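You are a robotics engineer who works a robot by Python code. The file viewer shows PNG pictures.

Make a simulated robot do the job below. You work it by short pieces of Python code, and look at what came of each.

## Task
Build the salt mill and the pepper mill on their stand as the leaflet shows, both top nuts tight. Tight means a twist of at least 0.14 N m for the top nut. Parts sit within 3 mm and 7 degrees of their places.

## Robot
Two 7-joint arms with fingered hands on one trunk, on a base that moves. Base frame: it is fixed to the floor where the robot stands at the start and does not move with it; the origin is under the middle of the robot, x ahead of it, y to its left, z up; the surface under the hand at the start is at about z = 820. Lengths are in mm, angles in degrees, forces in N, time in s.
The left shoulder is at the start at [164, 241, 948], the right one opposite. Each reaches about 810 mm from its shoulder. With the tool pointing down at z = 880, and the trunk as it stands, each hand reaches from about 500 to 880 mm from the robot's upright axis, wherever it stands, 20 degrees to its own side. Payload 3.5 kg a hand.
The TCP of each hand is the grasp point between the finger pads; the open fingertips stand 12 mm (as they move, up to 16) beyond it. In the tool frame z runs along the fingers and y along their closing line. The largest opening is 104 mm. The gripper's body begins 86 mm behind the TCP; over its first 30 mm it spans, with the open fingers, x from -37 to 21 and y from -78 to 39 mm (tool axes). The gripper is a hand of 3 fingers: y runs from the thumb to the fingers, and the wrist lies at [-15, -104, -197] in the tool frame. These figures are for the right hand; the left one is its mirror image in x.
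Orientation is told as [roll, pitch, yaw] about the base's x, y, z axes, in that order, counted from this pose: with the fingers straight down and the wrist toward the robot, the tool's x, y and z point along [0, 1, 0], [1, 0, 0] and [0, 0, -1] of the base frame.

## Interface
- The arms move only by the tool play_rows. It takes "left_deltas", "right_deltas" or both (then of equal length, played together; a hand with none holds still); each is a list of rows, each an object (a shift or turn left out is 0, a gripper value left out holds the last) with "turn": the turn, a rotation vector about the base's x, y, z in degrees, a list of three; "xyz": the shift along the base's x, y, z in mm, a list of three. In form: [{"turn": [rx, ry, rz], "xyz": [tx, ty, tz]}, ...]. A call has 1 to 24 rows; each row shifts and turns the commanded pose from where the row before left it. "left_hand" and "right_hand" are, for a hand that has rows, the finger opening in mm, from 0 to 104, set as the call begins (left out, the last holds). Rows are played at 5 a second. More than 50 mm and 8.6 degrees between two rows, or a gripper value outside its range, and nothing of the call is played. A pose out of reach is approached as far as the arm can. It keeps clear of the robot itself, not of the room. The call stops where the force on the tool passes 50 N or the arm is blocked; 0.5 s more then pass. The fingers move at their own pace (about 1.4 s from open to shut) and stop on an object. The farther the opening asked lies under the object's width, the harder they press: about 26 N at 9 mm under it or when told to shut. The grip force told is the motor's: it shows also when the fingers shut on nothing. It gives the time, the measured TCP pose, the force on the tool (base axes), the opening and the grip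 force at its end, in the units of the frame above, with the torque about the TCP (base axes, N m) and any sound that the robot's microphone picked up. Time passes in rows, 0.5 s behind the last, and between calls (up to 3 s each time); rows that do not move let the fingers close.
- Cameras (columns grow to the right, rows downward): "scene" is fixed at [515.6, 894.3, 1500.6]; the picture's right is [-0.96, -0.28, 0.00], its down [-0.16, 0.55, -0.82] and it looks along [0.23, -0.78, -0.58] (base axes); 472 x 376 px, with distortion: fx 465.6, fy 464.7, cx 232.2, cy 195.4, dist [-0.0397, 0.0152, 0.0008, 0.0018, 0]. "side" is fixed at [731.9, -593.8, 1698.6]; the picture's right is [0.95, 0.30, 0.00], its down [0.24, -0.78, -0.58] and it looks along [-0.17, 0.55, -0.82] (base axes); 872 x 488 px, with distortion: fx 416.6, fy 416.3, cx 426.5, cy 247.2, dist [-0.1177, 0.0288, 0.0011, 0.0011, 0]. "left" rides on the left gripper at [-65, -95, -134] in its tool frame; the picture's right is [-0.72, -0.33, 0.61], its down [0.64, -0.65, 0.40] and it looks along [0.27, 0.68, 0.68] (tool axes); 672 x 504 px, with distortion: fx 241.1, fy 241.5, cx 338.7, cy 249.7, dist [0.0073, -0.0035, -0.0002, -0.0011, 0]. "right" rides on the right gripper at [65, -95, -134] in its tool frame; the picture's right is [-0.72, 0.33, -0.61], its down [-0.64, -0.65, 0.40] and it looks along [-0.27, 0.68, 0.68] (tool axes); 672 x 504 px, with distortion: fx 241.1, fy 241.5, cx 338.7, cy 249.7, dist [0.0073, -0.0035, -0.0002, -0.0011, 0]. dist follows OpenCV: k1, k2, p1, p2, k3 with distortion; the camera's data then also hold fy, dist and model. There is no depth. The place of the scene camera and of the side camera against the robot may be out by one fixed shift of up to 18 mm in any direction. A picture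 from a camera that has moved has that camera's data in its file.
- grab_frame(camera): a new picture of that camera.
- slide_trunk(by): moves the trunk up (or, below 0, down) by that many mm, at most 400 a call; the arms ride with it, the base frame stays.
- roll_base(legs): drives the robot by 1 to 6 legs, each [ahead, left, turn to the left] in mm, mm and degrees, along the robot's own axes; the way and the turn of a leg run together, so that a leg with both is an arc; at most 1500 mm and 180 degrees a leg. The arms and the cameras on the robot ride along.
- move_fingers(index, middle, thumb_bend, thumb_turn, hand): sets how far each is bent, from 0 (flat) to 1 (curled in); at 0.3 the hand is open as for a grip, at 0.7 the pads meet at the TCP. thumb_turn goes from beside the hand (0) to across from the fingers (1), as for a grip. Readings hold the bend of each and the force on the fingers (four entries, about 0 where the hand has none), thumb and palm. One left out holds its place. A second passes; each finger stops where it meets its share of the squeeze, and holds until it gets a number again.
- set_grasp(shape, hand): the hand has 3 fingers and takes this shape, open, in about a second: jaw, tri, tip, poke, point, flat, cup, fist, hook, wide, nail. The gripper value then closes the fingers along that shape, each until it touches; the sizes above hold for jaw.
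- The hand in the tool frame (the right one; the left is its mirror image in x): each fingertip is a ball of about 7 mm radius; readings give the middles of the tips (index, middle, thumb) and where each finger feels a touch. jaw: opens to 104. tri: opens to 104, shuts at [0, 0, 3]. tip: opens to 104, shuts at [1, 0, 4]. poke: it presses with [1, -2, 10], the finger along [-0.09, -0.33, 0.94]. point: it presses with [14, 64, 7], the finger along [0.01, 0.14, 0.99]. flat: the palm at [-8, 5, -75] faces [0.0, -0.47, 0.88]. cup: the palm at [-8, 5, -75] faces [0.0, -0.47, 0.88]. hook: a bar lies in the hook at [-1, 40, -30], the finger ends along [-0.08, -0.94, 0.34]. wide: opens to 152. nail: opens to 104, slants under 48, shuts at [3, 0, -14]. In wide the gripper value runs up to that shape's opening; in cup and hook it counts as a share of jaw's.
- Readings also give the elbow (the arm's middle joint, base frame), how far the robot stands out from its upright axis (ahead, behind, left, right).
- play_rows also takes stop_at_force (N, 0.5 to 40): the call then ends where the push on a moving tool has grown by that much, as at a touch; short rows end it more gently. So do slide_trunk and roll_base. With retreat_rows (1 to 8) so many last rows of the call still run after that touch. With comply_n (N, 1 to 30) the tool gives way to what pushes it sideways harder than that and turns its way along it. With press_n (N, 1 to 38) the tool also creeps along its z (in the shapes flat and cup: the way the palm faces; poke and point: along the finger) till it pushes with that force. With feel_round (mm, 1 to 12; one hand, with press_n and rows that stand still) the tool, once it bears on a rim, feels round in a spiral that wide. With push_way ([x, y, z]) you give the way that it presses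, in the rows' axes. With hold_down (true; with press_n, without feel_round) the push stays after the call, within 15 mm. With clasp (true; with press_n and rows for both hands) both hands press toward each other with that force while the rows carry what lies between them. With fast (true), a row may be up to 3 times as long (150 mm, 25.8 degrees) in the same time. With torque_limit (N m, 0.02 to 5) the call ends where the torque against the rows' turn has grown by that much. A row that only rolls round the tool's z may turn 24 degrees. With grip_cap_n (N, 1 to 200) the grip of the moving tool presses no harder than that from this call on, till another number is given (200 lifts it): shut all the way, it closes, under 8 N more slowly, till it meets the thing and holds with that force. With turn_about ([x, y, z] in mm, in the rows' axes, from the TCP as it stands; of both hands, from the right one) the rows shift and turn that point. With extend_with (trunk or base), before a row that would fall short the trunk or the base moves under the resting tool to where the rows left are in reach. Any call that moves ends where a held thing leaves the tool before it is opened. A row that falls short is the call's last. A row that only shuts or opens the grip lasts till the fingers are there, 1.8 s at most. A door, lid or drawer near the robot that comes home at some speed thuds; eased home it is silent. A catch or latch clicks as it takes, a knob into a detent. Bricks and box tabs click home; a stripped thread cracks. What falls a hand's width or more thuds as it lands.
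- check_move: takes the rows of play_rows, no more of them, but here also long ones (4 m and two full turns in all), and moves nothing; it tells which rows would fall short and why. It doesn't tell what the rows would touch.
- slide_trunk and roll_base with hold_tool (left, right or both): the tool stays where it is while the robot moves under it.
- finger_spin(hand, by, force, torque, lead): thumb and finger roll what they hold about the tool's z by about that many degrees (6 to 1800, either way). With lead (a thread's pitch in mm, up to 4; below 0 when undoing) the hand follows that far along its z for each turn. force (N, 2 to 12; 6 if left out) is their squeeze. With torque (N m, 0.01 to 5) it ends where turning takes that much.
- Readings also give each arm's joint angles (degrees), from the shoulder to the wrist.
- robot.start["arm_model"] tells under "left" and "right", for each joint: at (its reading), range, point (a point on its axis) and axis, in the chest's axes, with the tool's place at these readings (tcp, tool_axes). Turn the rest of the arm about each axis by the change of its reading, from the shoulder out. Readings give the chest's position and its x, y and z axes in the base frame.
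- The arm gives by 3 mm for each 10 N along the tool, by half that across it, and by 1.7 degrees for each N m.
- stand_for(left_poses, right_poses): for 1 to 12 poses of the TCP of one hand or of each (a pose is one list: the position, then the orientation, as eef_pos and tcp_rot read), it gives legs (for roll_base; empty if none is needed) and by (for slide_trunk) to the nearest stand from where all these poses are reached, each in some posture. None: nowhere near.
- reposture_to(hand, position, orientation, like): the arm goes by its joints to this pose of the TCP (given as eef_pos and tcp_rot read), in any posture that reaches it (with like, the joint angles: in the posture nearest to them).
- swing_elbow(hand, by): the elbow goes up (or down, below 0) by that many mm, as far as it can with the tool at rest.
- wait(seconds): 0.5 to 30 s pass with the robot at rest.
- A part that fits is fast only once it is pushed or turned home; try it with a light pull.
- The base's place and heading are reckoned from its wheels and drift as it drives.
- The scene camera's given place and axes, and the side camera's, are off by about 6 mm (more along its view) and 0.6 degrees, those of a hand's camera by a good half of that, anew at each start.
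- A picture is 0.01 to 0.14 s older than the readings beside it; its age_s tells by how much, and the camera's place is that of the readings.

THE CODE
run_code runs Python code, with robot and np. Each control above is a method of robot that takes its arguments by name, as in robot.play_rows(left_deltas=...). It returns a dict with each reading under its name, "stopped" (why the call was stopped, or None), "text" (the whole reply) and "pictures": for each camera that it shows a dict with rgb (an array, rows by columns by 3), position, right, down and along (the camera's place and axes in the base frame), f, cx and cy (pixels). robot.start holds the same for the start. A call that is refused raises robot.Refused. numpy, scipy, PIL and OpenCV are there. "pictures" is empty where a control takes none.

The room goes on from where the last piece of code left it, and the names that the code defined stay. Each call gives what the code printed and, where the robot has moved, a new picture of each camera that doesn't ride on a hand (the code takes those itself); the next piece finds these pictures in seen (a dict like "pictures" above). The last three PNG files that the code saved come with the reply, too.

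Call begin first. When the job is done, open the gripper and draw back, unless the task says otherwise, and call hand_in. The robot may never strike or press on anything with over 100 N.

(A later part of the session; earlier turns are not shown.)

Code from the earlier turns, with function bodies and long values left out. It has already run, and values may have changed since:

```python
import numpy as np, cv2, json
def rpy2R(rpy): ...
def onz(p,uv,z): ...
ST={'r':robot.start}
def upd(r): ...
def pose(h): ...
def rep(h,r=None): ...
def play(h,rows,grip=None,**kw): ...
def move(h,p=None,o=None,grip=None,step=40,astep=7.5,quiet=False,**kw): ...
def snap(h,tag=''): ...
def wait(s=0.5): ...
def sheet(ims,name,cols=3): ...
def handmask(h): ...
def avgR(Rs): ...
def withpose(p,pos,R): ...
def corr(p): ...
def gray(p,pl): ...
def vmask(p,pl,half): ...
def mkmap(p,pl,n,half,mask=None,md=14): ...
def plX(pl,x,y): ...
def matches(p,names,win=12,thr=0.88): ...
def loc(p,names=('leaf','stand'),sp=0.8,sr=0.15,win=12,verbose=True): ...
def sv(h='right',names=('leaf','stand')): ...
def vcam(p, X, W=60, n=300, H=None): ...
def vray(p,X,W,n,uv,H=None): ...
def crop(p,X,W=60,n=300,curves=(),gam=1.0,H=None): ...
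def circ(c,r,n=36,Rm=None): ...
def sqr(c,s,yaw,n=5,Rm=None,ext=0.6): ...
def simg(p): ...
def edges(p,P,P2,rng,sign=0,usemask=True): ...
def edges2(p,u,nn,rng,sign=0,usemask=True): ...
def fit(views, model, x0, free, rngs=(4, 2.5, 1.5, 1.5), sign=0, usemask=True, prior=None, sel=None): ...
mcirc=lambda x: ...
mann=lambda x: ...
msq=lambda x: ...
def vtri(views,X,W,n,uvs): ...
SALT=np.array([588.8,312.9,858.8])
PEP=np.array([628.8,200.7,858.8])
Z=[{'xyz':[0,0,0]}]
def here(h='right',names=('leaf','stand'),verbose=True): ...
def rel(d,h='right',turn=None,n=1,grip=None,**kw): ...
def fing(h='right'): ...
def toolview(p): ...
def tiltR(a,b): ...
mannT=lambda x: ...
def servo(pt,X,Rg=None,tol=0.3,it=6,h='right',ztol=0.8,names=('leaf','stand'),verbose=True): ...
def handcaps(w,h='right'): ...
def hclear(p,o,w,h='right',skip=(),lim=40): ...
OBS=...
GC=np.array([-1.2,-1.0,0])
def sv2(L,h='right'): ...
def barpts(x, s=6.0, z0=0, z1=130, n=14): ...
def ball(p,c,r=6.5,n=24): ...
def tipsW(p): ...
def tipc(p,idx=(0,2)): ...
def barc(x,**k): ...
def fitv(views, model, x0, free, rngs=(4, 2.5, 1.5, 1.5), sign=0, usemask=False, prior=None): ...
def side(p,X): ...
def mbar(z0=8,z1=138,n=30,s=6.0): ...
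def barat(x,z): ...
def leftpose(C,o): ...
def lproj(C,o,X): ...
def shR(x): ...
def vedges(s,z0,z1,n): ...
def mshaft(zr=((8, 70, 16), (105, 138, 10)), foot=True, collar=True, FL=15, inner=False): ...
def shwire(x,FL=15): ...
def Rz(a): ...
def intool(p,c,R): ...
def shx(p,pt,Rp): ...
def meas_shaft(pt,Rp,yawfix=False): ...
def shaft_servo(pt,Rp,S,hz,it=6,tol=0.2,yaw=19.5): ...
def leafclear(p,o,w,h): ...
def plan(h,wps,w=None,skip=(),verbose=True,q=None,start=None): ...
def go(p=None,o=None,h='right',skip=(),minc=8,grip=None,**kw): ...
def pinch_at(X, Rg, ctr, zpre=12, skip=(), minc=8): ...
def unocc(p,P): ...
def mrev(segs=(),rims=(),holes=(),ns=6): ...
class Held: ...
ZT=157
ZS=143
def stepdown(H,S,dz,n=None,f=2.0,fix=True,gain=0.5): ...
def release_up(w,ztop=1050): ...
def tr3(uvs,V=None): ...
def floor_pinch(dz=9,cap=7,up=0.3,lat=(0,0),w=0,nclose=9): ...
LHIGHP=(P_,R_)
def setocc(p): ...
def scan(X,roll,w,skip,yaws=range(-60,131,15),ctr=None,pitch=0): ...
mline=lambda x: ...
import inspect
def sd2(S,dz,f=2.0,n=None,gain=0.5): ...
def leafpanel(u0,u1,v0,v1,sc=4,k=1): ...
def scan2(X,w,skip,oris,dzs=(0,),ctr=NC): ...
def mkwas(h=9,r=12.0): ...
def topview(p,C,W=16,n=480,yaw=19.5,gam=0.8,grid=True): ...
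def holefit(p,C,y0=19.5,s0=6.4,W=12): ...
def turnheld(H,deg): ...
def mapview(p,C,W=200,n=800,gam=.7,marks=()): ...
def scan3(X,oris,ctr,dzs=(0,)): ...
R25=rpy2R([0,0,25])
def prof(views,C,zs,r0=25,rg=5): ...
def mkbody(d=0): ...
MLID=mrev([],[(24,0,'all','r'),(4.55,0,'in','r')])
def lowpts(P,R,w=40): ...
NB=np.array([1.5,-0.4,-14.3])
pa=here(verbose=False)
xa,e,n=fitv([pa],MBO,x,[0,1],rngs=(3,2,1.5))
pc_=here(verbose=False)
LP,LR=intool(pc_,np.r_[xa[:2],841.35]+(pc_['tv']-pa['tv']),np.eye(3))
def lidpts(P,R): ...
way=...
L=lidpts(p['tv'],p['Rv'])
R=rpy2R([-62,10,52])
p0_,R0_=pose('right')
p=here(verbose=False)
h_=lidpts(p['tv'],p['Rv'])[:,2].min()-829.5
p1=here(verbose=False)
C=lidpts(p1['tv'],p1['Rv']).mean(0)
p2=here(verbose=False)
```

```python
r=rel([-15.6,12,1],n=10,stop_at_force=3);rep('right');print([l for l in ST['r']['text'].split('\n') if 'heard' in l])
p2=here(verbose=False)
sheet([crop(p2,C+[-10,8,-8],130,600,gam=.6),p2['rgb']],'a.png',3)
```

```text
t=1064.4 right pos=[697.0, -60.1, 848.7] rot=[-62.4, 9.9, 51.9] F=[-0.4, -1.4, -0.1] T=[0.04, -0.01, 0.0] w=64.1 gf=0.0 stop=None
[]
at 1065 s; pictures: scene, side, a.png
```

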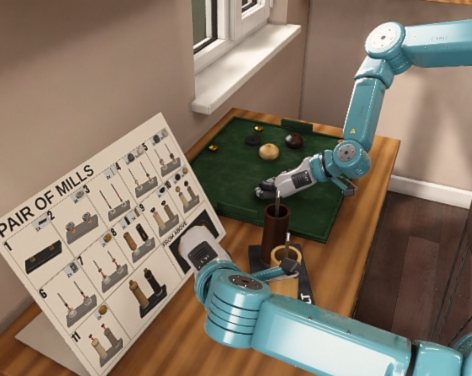

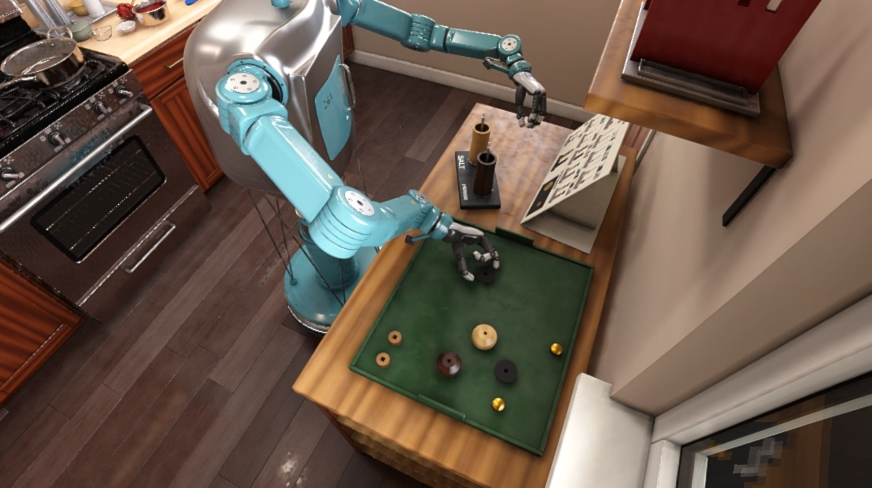

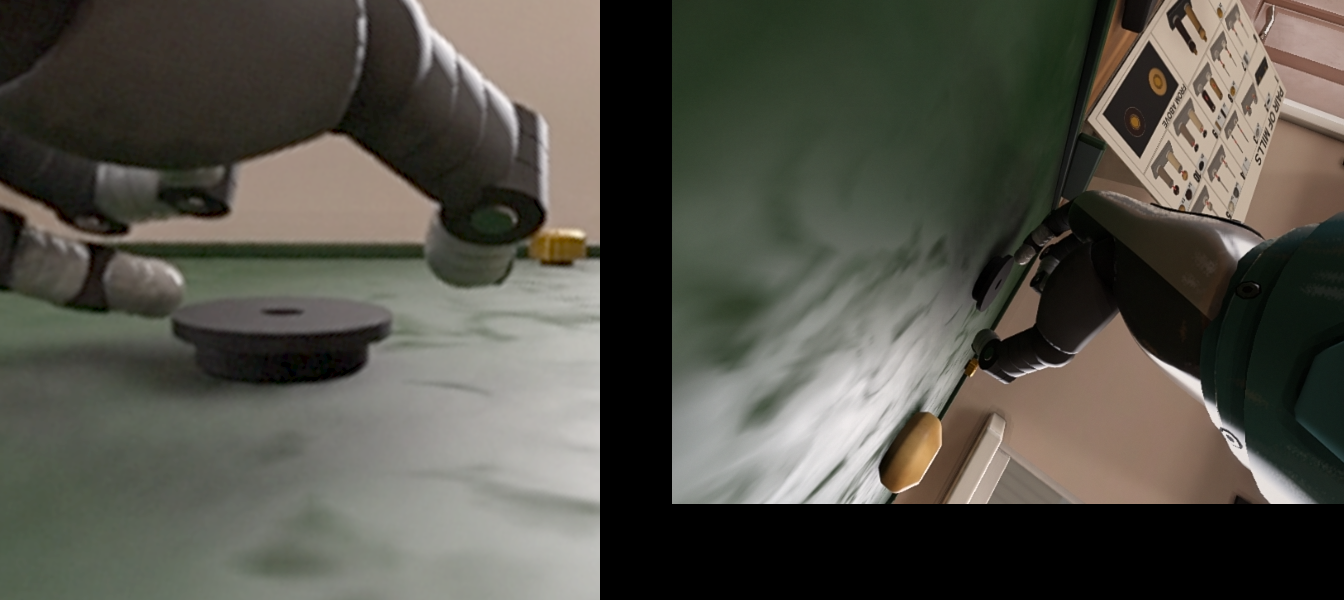

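```python
pside=p2
rel([0,0,60],n=4)
go([690,-55,930],[-20,3,35]);go([670,-80,915],R25)
upd(robot.set_grasp(shape='tri',hand='right'));play('right',Z*3,64)
VL=[]
for P_,o in (([670,-85,900],R25),([680,-100,880],[0,-25,40]),([690,-60,890],R25)):
    go(P_,o);VL.append(here(verbose=False))
X0=onz(seen['side'],(485,274),841);print(X0)
sheet([crop(p,[700,-62,841],80,480,gam=.6) for p in VL+[pside]],'a.png',4)
```

```text
go right [690.6, -55.5, 929.2] [-20.0, 3.2, 35.1] F=[-0.3, -0.9, 0.6] clr=137 elbow=[441.6, -287.6, 1217.7] w=64.1
go right [669.9, -80.8, 915.7] [0.1, -0.2, 24.8] F=[-0.1, -0.1, -0.6] clr=153 elbow=[402.7, -327.0, 1212.7] w=64.1
go right [668.7, -84.6, 899.6] [0.2, 0.2, 25.1] F=[0.2, 0.3, -0.1] clr=180 elbow=[402.1, -323.4, 1205.2] w=64.4
go right [680.6, -98.7, 879.3] [0.0, -24.9, 40.1] F=[-0.9, 0.6, -0.2] clr=86 elbow=[350.8, -350.2, 1160.1] w=64.6
go right [690.5, -59.9, 888.3] [0.0, 0.0, 25.0] F=[-0.7, 0.6, 0.3] clr=94 elbow=[433.9, -296.7, 1215.7] w=64.6
[708.84 -45.74 841.  ]
at 1077 s; pictures: scene, side, a.png
```

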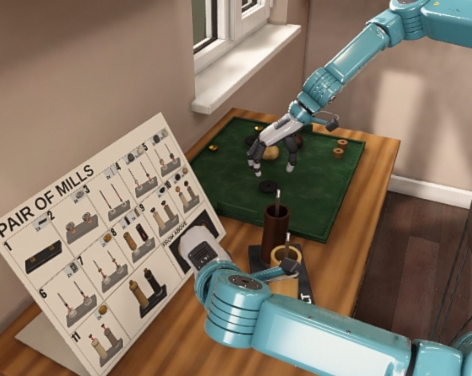

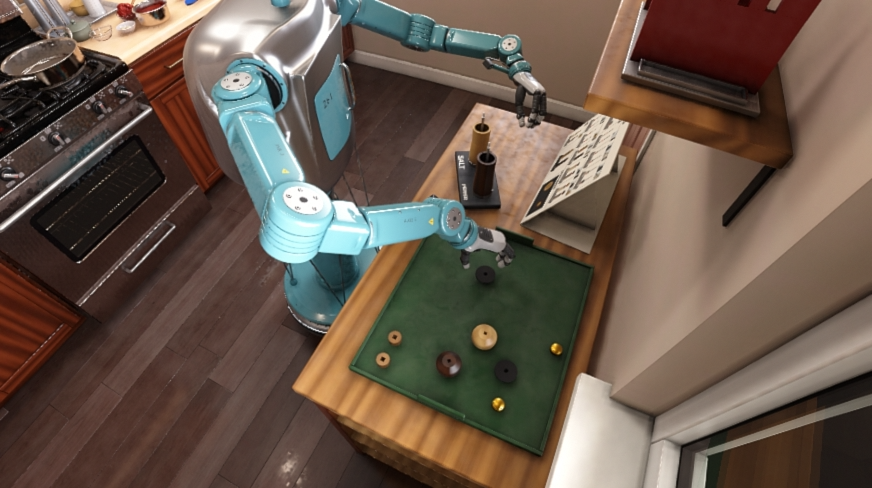

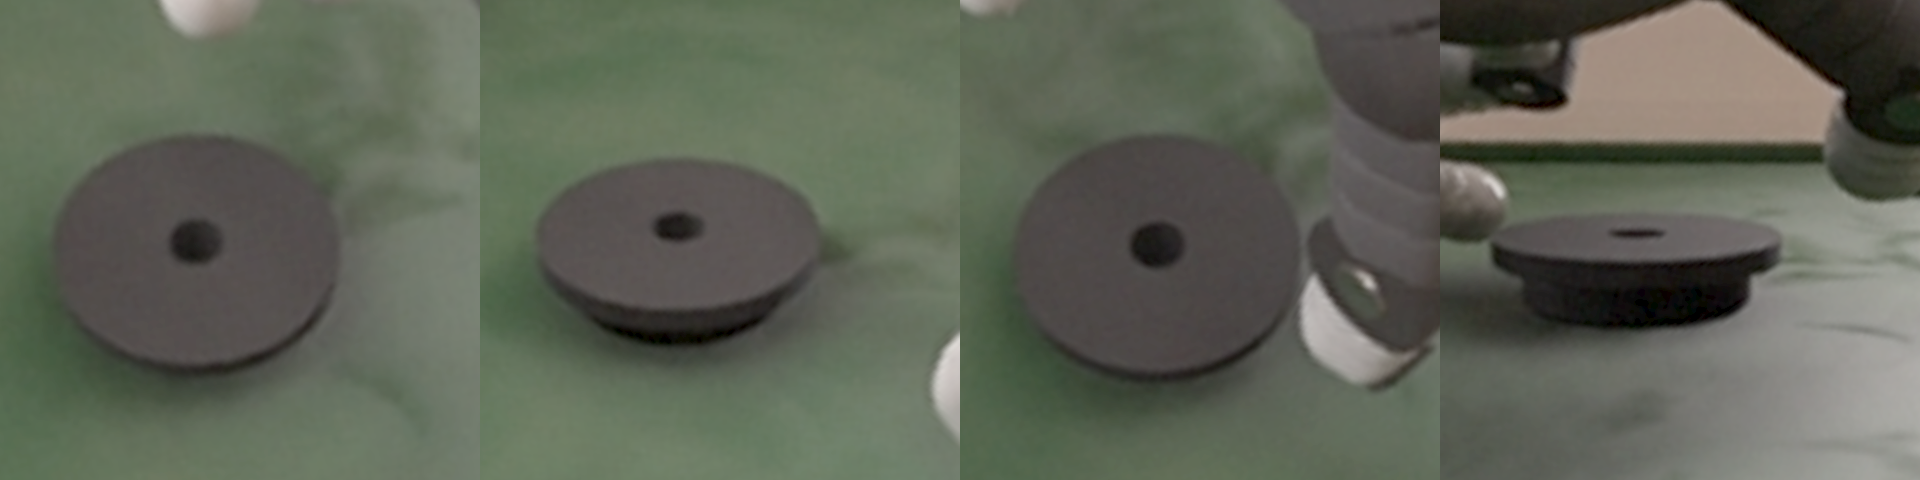

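```python
T_,e_=vtri(VL+[pside],[700,-62,841],80,480,[(196,241),(198,226),(197,245),(197,233)]);print(T_,e_)
XL=T_.copy();OBS['lid1']=(XL[0],XL[1],842,24)
RL=rpy2R([0,-1.5,25])
go(XL+[0,0,25]-RL@GC,RL,skip=('lid1',),grip=62)
go(XL+[0,0,6]-RL@GC,RL,skip=('lid1',),step=8,stop_at_force=3)
p=here(verbose=False);setocc(p)
x,e,n=fitv([p],MLID,np.r_[XL,0,0,0],[0,1],rngs=(4,2.5,1.5));gc=p['tv']+p['Rv']@GC;print(x,e,n,'grasp centre',gc);fing()
r=rel(np.r_[(x[:2]-gc[:2])*.8,-10],n=10,stop_at_force=2.0);rep('right');fing()
p=here(verbose=False);setocc(p);x,e,n=fitv([p],MLID,x,[0,1],rngs=(4,2.5,1.5));print(x,p['tv']+p['Rv']@GC,[np.round(p['tv']+p['Rv']@np.array(t),1) for t in p['tips']])
sheet([crop(p,XL,110,600,[MLID(x,p,x)[0]],gam=.6)],'a.png',3)
```

```text
[698.79 -54.74 842.49] [0.2716025635621331, 0.08411294054476243, 0.2035157580676002, 0.022643201598451023]
go right [698.8, -53.5, 868.0] [-0.3, -1.5, 25.1] F=[-0.2, 0.0, -0.1] clr=136 elbow=[439.1, -290.8, 1201.7] w=62.0
go right [699.5, -54.4, 849.0] [0.2, -1.6, 25.0] F=[-0.4, 0.8, 0.5] clr=118 elbow=[442.4, -283.0, 1190.6] w=62.3
[698.03 -57.51 842.49   0.     0.     0.  ] 0.15 36 grasp centre [698.18 -55.61 849.15]
w 62.3 gf 0.1 ff [0.0, 0.1, 0.0, 0.0, 0.0, 0.1] tips [[9.7, 38.0, 4.4], [-8.9, 37.9, 4.4], [-0.2, -39.2, 2.9]] []
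t=1081.4 right pos=[697.9, -54.9, 841.2] rot=[0.3, -1.6, 25.2] F=[-0.7, -0.1, 0.4] T=[0.0, 0.05, -0.01] w=62.6 gf=0.1 stop=stopped in row 10 (right hand): the force on the tool changed by as much as was asked; the commanded pose now lies on the row's line, as far along as the tool got
w 62.6 gf 0.1 ff [0.0, 0.1, 0.0, 0.0, 0.4, 0.0] tips [[9.7, 38.0, 4.4], [-8.9, 37.9, 4.4], [-0.2, -39.2, 2.9]] ['right_touch: [-, -, [3.3, -43.9, 11.7]]']
[698.02 -56.41 842.49   0.     0.     0.  ] [698.13 -56.15 841.3 ] [array([728.9, -29.7, 838. ]), array([736.7, -46.5, 838. ]), array([663.2, -71.4, 837.3])]
at 1082 s; pictures: scene, side, a.png
```

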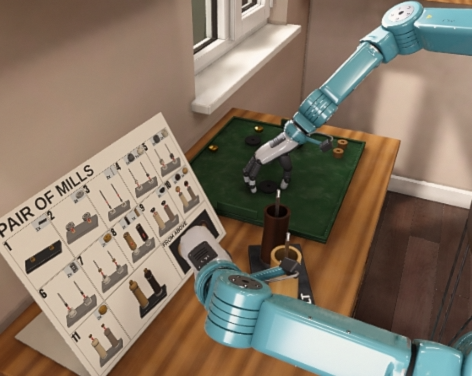

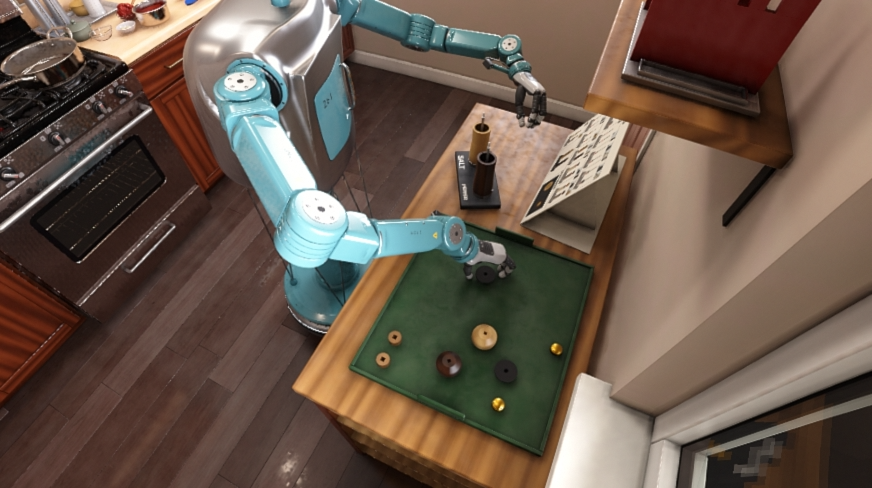

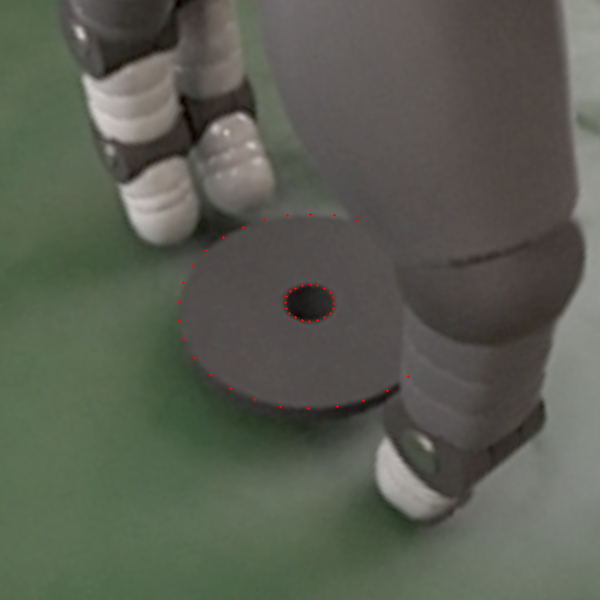

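```python
play('right',Z*11,0,grip_cap_n=5);fing();rep('right')
pa=here(verbose=False);setocc(pa)
xa,e,n=fitv([pa],MLID,x,[0,1,3,4],rngs=(4,2.5,1.5));print(xa,e,n)
H=Held(MLID,pa,xa,sq=False)
def lidchk():
    p=here(verbose=False);setocc(p);x0=shx(p,H.pt,H.Rp);x,e,n=fitv([p],MLID,x0,[0,1,2,3,4],rngs=(3,2,1.5),prior=[.05,.05,.3,.05,.05]);print('   drift',(x-x0)[:5],e,n);fing();return p,x
rel([0,0,12],n=5);pb,xb_=lidchk()
wait(8);lidchk()
play('right',([{'xyz':[0,0,8]}]*2+[{'xyz':[0,0,-8]}]*2)*3+[{'xyz':[10,10,0]},{'xyz':[-10,-10,0]}]*4);lidchk()
wait(8);pc_,xc_=lidchk()
sheet([crop(q_,x_[:3],100,600,[MLID(x_,q_,x_)[0]],gam=.6) for q_,x_ in ((pa,xa),(pb,xb_),(pc_,xc_))],'a.png',3)
```

```text
w 41.4 gf 4.7 ff [2.0, 2.8, 0.1, 0.0, 5.0, 0.1] tips [[8.7, 24.1, 4.2], [-7.9, 26.1, 3.9], [0.2, -30.5, 2.2]] ['right_touch: [[7.5, 19.1, 3.9], [-8.2, 20.9, 4.5], [-0.8, -24.6, 2.8]]']
t=1084.9 right pos=[698.0, -54.9, 841.2] rot=[0.3, -1.6, 25.2] F=[-0.2, -0.7, 0.0] T=[0.01, 0.01, -0.01] w=41.4 gf=4.7 stop=None
[697.04 -56.93 842.49   1.4   -1.49   0.  ] 0.05 37
   drift [-0.07  0.02  0.05  0.74 -0.43] 0.05 33
w 41.4 gf 4.9 ff [2.0, 2.8, 0.1, 0.1, 4.8, 0.0] tips [[8.7, 24.1, 4.2], [-7.9, 26.1, 3.9], [0.2, -30.5, 2.2]] ['right_touch: [[7.1, 20.2, 3.9], [-8.5, 21.0, 4.0], [0.7, -25.1, 3.1]]']
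   drift [ 0.6  -0.44 -1.53 -2.53  2.32] 0.07 34
w 40.0 gf 4.9 ff [1.8, 3.2, 0.0, 0.1, 4.8, 0.1] tips [[8.0, 24.5, 4.1], [-8.6, 26.5, 3.7], [0.2, -30.5, 2.2]] ['right_touch: [[6.7, 19.5, 3.6], [-8.4, 22.1, 3.8], [-1.4, -26.3, 2.9]]']
   drift [ 0.16 -0.4  -0.68 -0.75 -0.14] 0.05 34
w 41.1 gf 5.5 ff [1.5, 3.2, 0.0, 0.1, 4.8, 0.0] tips [[9.0, 25.3, 3.9], [-8.6, 26.5, 3.7], [-0.1, -31.7, 2.6]] ['right_touch: [[7.0, 19.8, 4.0], [-8.5, 21.1, 3.6], [0.3, -26.5, 3.2]]']
   drift [-0.03 -0.41 -0.52 -0.94  0.24] 0.1 34
w 40.1 gf 5.2 ff [1.5, 3.2, 0.0, 0.0, 4.8, 0.0] tips [[9.0, 25.3, 3.9], [-9.6, 26.3, 4.0], [-0.1, -31.7, 2.6]] ['right_touch: [[7.0, 20.4, 3.6], [-9.2, 20.5, 4.7], [-0.7, -25.3, 3.4]]']
at 1109 s; pictures: scene, side, a.png
```

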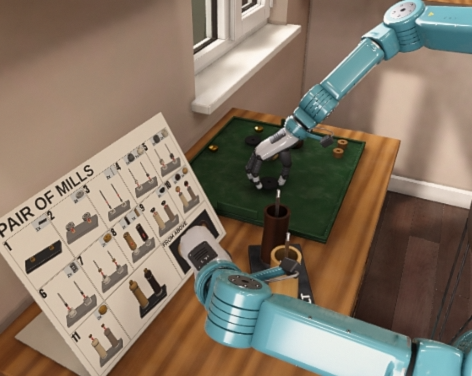

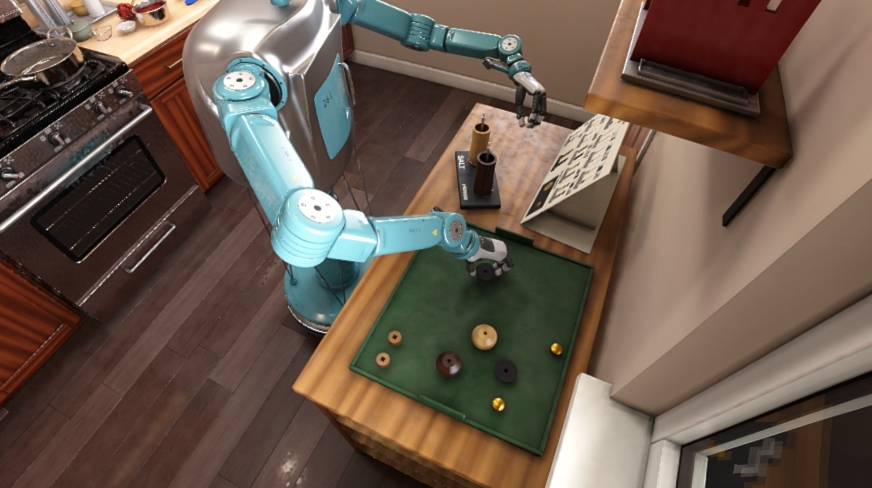

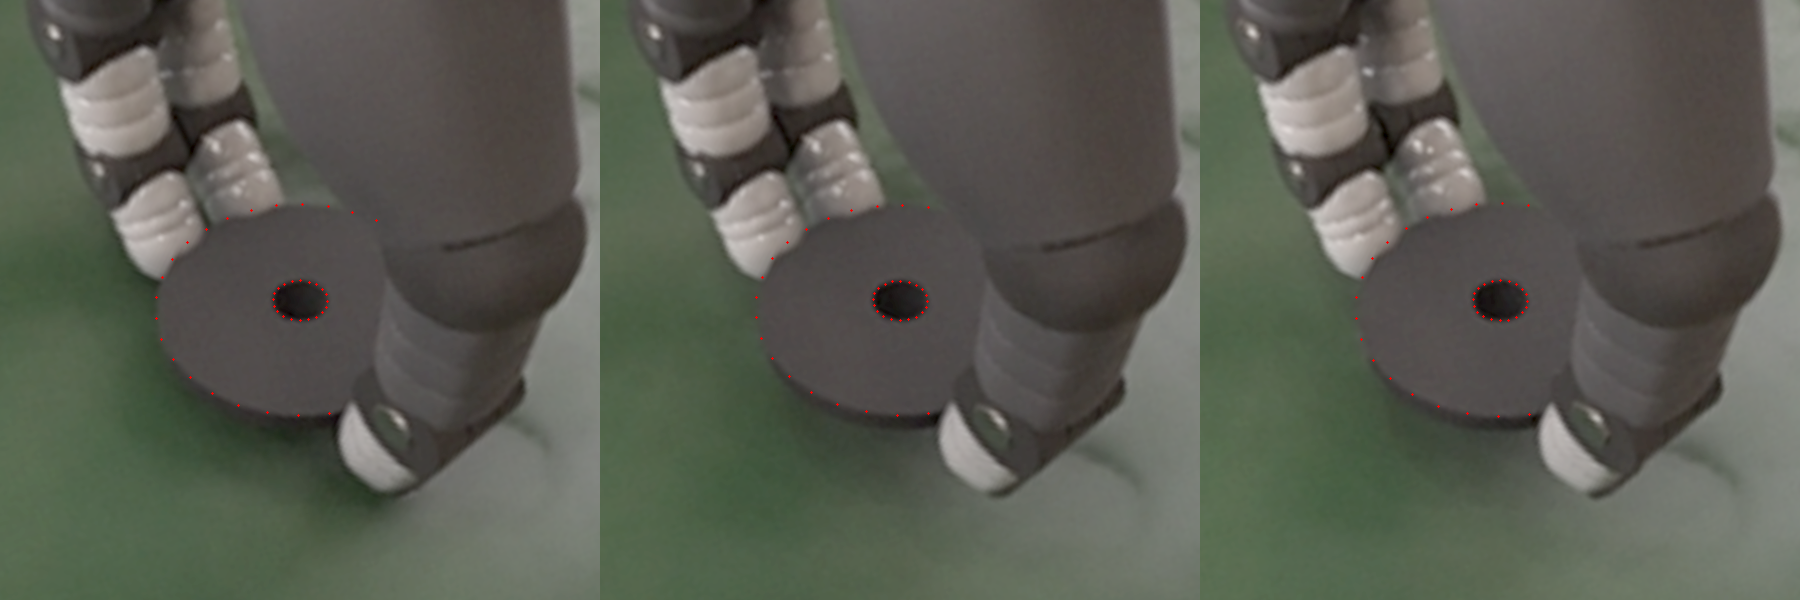

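```python
OBS.pop('lid1',None)
go([660,10,1060],RL,step=20);fing()
go([598,235,1062],RL,step=20);fing()
go(SALT+[0,0,ZT+24]-RL@H.pt,RL,minc=0,step=20);fing()
MLID2=mrev([(24,-3.5,24,0,'l'),(18.8,-10.5,18.8,-5.5,'l')],[(24,0,'all','r'),(4.55,0,'in','r'),(24,0,'back','l'),(24,-3.5,'front','l'),(18.0,-11.5,'front','l')],ns=4)
H.model=MLID2;H.pred();x0=H.x.copy();H.show(W=80,dz=-5,name='b.png',gam=.6)
H.meas(rngs=(6,4,2.5,1.5));print(x0-np.r_[SALT,0,0,0],H.x-np.r_[SALT,0,0,0],H.e,H.n);H.show(W=80,dz=-5,gam=.6)
```

```text
go right [660.2, 8.2, 1059.6] [-0.1, -1.4, 24.6] F=[0.1, -0.7, 0.0] clr=145 elbow=[434.2, -291.8, 1282.7] w=41.3
w 41.3 gf 4.8 ff [2.2, 2.7, 0.0, 0.0, 4.7, 0.0] tips [[7.7, 25.3, 4.1], [-7.6, 27.2, 3.9], [-0.1, -31.7, 2.6]] ['right_touch: [[6.3, 19.6, 4.2], [-7.7, 21.2, 4.0], [-1.0, -25.2, 3.0]]']
go right [597.9, 237.6, 1062.4] [-0.1, -1.3, 24.6] F=[-0.3, -0.5, -0.3] clr=31 elbow=[508.8, -100.0, 1302.2] w=41.8
w 41.8 gf 5.0 ff [2.3, 2.6, 0.1, 0.0, 4.7, 0.0] tips [[7.7, 25.3, 4.1], [-7.6, 25.3, 4.0], [-0.1, -31.7, 2.6]] ['right_touch: [[7.2, 20.2, 2.5], [-9.2, 20.9, 4.2], [0.1, -24.9, 3.1]]']
go right [589.8, 314.8, 1038.3] [0.3, -1.7, 25.2] F=[0.7, -0.1, -0.2] clr=17 elbow=[505.0, -22.9, 1281.7] w=41.8
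w 41.8 gf 5.0 ff [2.1, 2.6, 0.0, 0.0, 4.8, 0.0] tips [[7.7, 25.3, 4.1], [-7.6, 25.3, 4.0], [-0.1, -31.7, 2.6]] ['right_touch: [[6.9, 19.6, 4.3], [-9.1, 21.5, 3.3], [0.9, -24.7, 2.4]]']
[ -0.27  -1.26 181.01   1.09  -1.55   0.06] [  0.7   -2.15 179.91  -0.55  -0.16   0.04] 0.25 72
at 1117 s; pictures: scene, side, b.png, a.png
```

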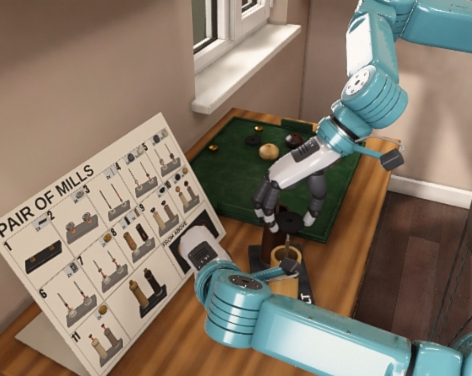

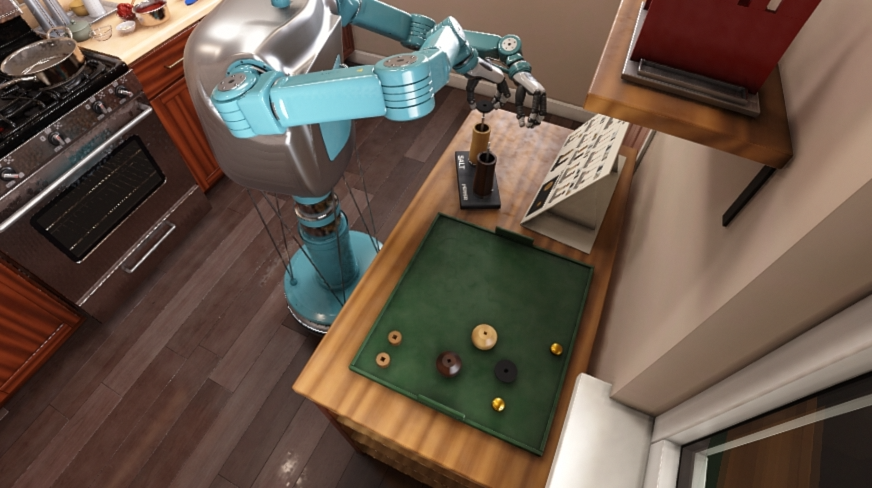

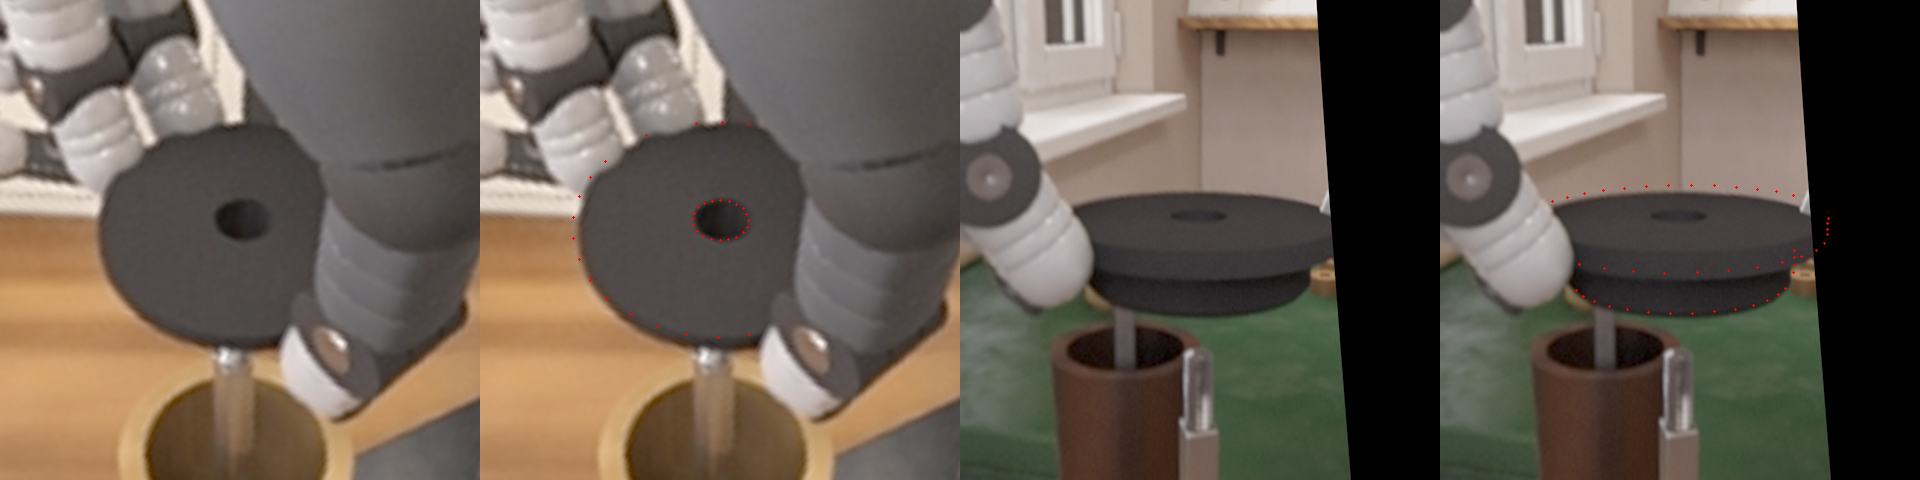

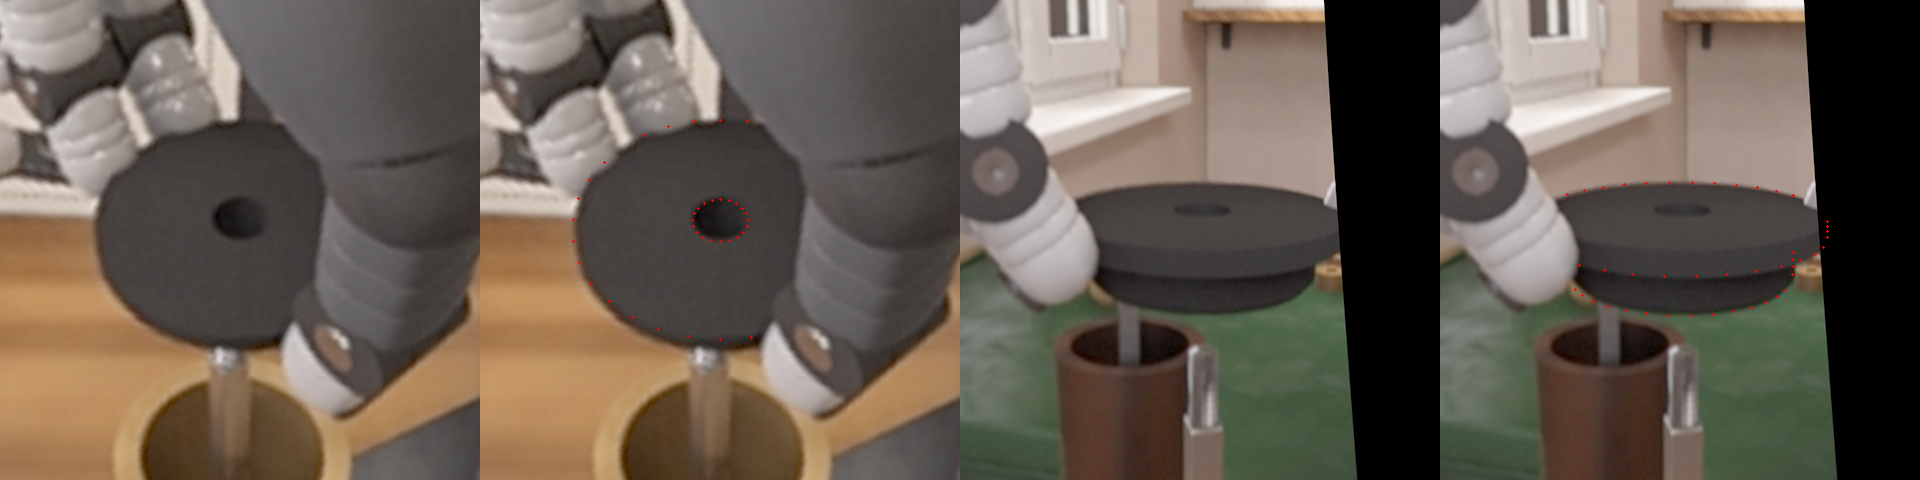

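```python
H.servo(SALT+[0,0,ZT+14],it=3,tol=0.4,atol=1.6)
ims=[]
for dz in (7,6,4,3,4,10,12):
    ok=stepdown(H,SALT,dz,gain=0.5,f=1.8)
    ims.append(crop(H.pl,SALT+[0,0,ZS-5],90,380,gam=.7))
    if not ok:break
fing()
sheet(ims,'a.png',4)
```

```text
0 [ 589.53  310.67 1038.71   -0.86   -0.3     0.03] 0.3 71 err [-0.73  2.23 -8.91] rot [-0.17  0.49  0.  ]
  1 [ 589.05  312.83 1030.06   -0.98    0.11    0.06] 0.3 66 err [-0.25  0.07 -0.26] rot [0.06 0.56 0.  ]
z 164.9 xy err [-0.12 -0.39] lean/yaw [-0.78  0.53  0.03] slip [-0.32  0.5   0.14] F [-0.2, 0.5, -0.5] gf 4.8 
z 158.8 xy err [-0.05 -0.25] lean/yaw [-0.21  0.66  0.04] slip [-0.05  0.07  0.08] F [-0.3, 0.3, -0.8] gf 5.0 
z 154.7 xy err [-0.49  1.06] lean/yaw [-0.39  0.8   0.03] slip [ 0.12 -0.3  -0.32] F [-1.0, 0.1, -0.2] gf 4.7 
z 151.7 xy err [-0.19  0.16] lean/yaw [-0.48  0.81  0.03] slip [ 0.13 -0.19  0.18] F [-0.2, 0.4, 0.3] gf 5.3 
z 148.1 xy err [-0.4  0.4] lean/yaw [-0.24  1.18  0.03] slip [ 0.27 -0.07  0.07] F [-0.1, -0.2, -0.5] gf 5.0 
z 137.0 xy err [0.25 0.37] lean/yaw [-0.66  0.09  0.04] slip [-0.4   0.26 -0.41] F [0.4, 0.2, 0.2] gf 4.9 
z 125.5 xy err [0.01 0.7 ] lean/yaw [-0.53  0.5   0.03] slip [ 0.16 -0.12 -0.04] F [0.6, -0.6, -0.1] gf 5.5 
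w 40.4 gf 5.0 ff [1.9, 2.8, 0.0, 0.0, 4.7, 0.0] tips [[8.9, 25.2, 4.3], [-8.3, 26.3, 4.5], [-0.2, -30.9, 3.1]] ['right_touch: [[6.9, 20.4, 3.9], [-8.1, 20.6, 3.6], [-1.2, -25.3, 2.2]]']
at 1130 s; pictures: scene, side, a.png
```

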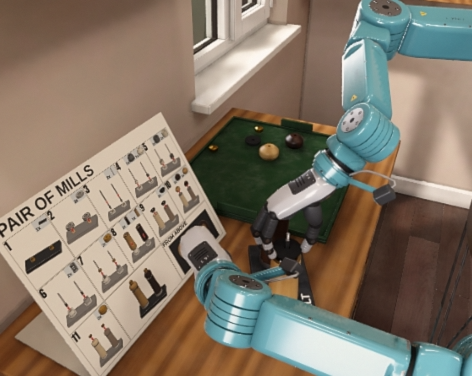

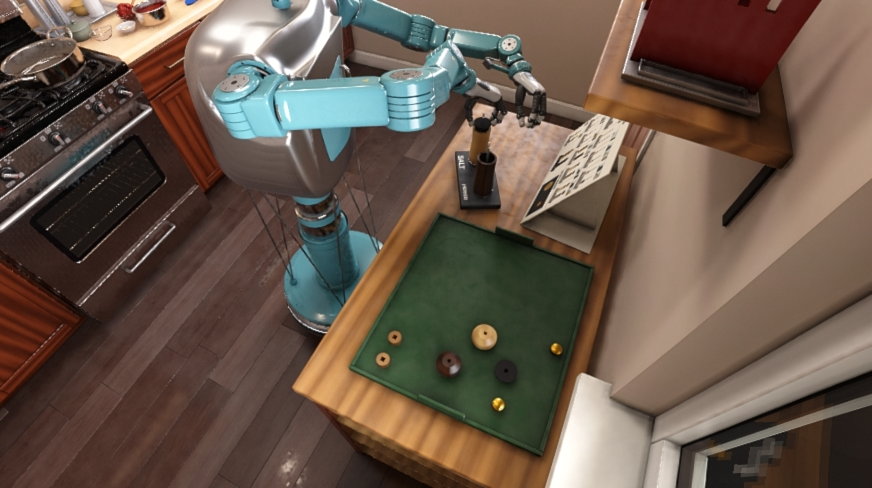

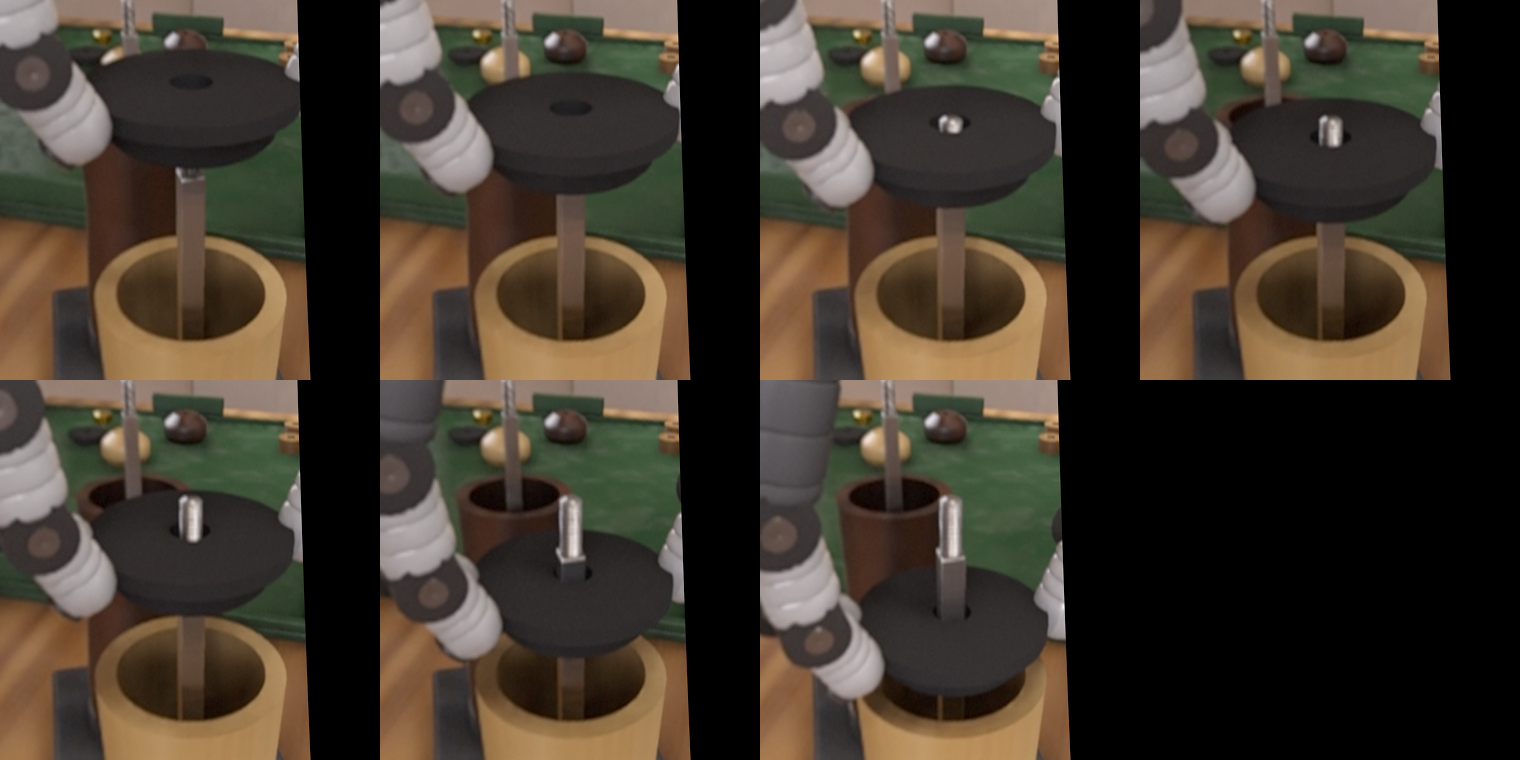

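```python
ims=[]
for dz in (4,3,3,2):
    ok=stepdown(H,SALT,dz,gain=0.3,f=1.8)
    ims.append(crop(H.pl,SALT+[0,0,115],80,380,gam=.7))
    if not ok:break
fing()
play('right',Z*6,64,grip_cap_n=200);fing()
rel([0,0,75],n=6);rep('right')
p=here(verbose=False);q=loc(snap('left'),verbose=False);setocc(p)
MLID3=mrev([],[(24,0,'all','r'),(24,0,'back','l'),(24,-3.5,'front','l')],ns=4)
x,e,n=fitv([p,q],MLID3,np.r_[SALT+[0,0,112],0,0,0],range(5),rngs=(4,2.5,1.5));print(x-np.r_[SALT,0,0,0],e,n)
ims+=[crop(q,SALT+[0,0,115],80,380,gam=.7),crop(q,SALT+[0,0,115],80,380,[MLID3(x,q,x)[0]],gam=.7),crop(p,SALT+[0,0,115],80,380,gam=.7)]
sheet(ims,'a.png',4)
```

```text
z 121.0 xy err [ 0.09 -0.46] lean/yaw [-0.5   0.74  0.04] slip [0.01 0.14 0.19] F [-0.1, -0.1, -0.5] gf 4.6 
z 118.7 xy err [ 0.1  -0.51] lean/yaw [-0.78  0.32  0.03] slip [-0.05  0.    0.04] F [0.2, -0.5, 1.0] gf 4.7 
z 115.7 xy err [ 0.11 -0.36] lean/yaw [-1.6   0.72  0.02] slip [-0.03 -0.08 -0.03] F [-0.9, 0.2, -0.9] gf 4.7 
z 113.7 xy err [ 0.25 -0.36] lean/yaw [-0.73  1.53  0.03] slip [-0.02  0.   -0.02] F [-0.3, -0.5, 1.1] gf 5.3 
w 40.3 gf 5.0 ff [1.8, 3.1, 0.1, 0.1, 5.0, 0.0] tips [[8.9, 25.2, 4.3], [-8.3, 26.3, 4.5], [-0.2, -30.9, 3.1]] ['right_touch: [[7.1, 19.6, 4.5], [-8.1, 20.4, 4.5], [0.2, -26.2, 4.3]]']
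w 65.2 gf 0.1 ff [0.0, 0.0, 0.0, 0.1, 0.0, 0.0] tips [[8.3, 39.4, 4.5], [-9.3, 39.2, 4.3], [-0.8, -41.3, 3.4]] []
t=1138.4 right pos=[589.5, 316.6, 1047.2] rot=[0.3, -1.8, 25.2] F=[-0.7, 0.5, 0.0] T=[0.02, -0.03, 0.02] w=65.2 gf=0.0 stop=None
[ -0.14  -0.36 111.33  -1.21   0.08   0.  ] 0.22 50
at 1139 s; pictures: scene, side, a.png
```

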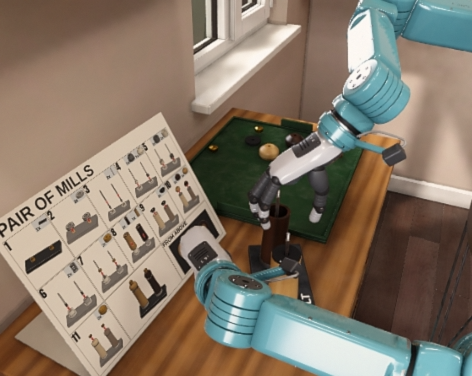

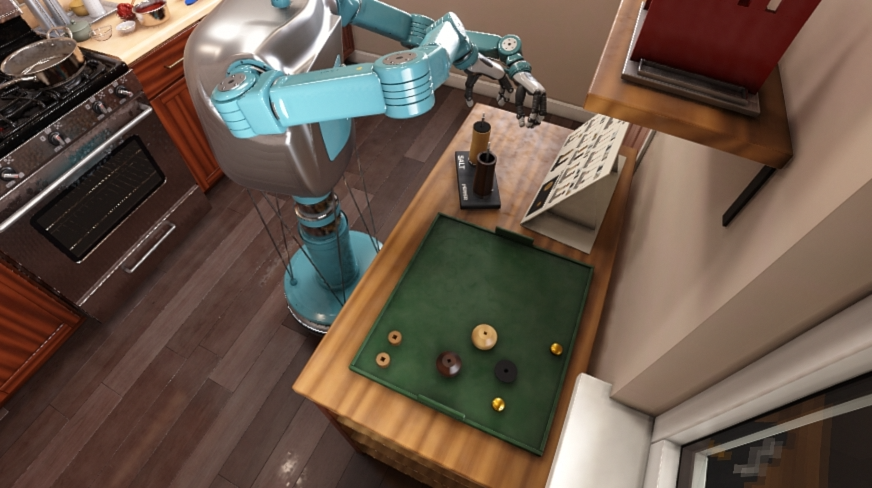

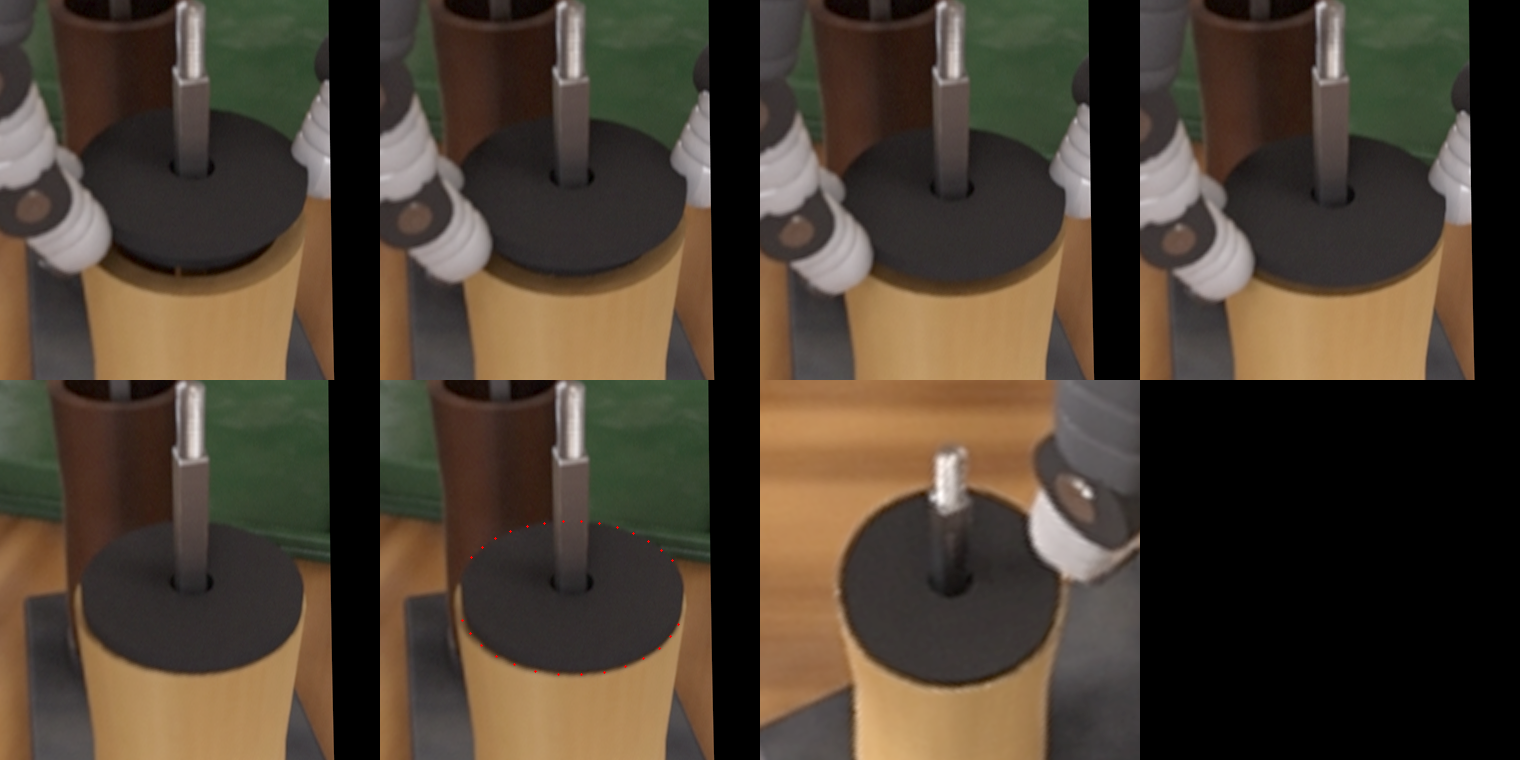

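```python
OBS['saltb']=(SALT[0],SALT[1],972,27)
go([600,260,1060],R25);go([615,185,1050],R25,grip=72)
go(*LHIGHP,h='left')
p=here();q=loc(snap('left'));setocc(p)
MTOP=mrev([(24.3,80,24.9,108,'l')],[(24.8,112.3,'all','lr'),(19.5,112.3,'in','lr')])
x,e,n=fitv([p,q],MTOP,np.r_[PEP+[0,0,-4.3],0,0,0],[0,1,2],rngs=(4,2.5,1.5));print('body',x[:3]-PEP,e,n)
MSH=mrev([(2.45,0,2.45,11,'lr')],[])
xt,e,n=fitv([p,q],MSH,np.r_[PEP+[0,0,ZS+1],0,0,0],[0,1],rngs=(2,1.5));print('tip',xt[:3]-PEP,e,n)
sheet([crop(q_,PEP+[0,0,125],90,480,c,gam=.7) for q_ in (p,q) for c in ([],[MTOP(x,q_,x)[0],MSH(xt,q_,xt)[0]])],'a.png',4)
```

```text
go right [599.7, 259.2, 1060.3] [-0.1, 0.1, 25.3] F=[-0.7, 0.0, 1.1] clr=36 elbow=[509.5, -75.4, 1297.3] w=65.3
go right [616.4, 184.3, 1050.7] [-0.2, -0.1, 24.9] F=[0.6, -0.2, 0.3] clr=25 elbow=[502.6, -145.1, 1298.7] w=72.5
go left [742.5, 274.3, 975.2] [-30.2, -25.0, -32.0] F=[0.0, 0.3, 0.7] clr=51 elbow=[385.6, 469.5, 1105.2] w=10.3
loc {'leaf': (31, 0.08), 'stand': (20, 0.1)} tcp [ 615.22  184.94 1050.47] rpy [-0.16  0.08 24.72] d [-0.08  0.3  -0.28]
loc {'leaf': (32, 0.16), 'stand': (1, 0.29)} tcp [742.21 271.62 975.38] rpy [-30.11 -24.95 -32.  ] d [ 0.55 -2.22  0.33]
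body [-0.29 -1.18 -4.37] 0.25 102
tip [ -0.02  -0.1  144.  ] 0.12 24
at 1143 s; pictures: scene, side, a.png
```

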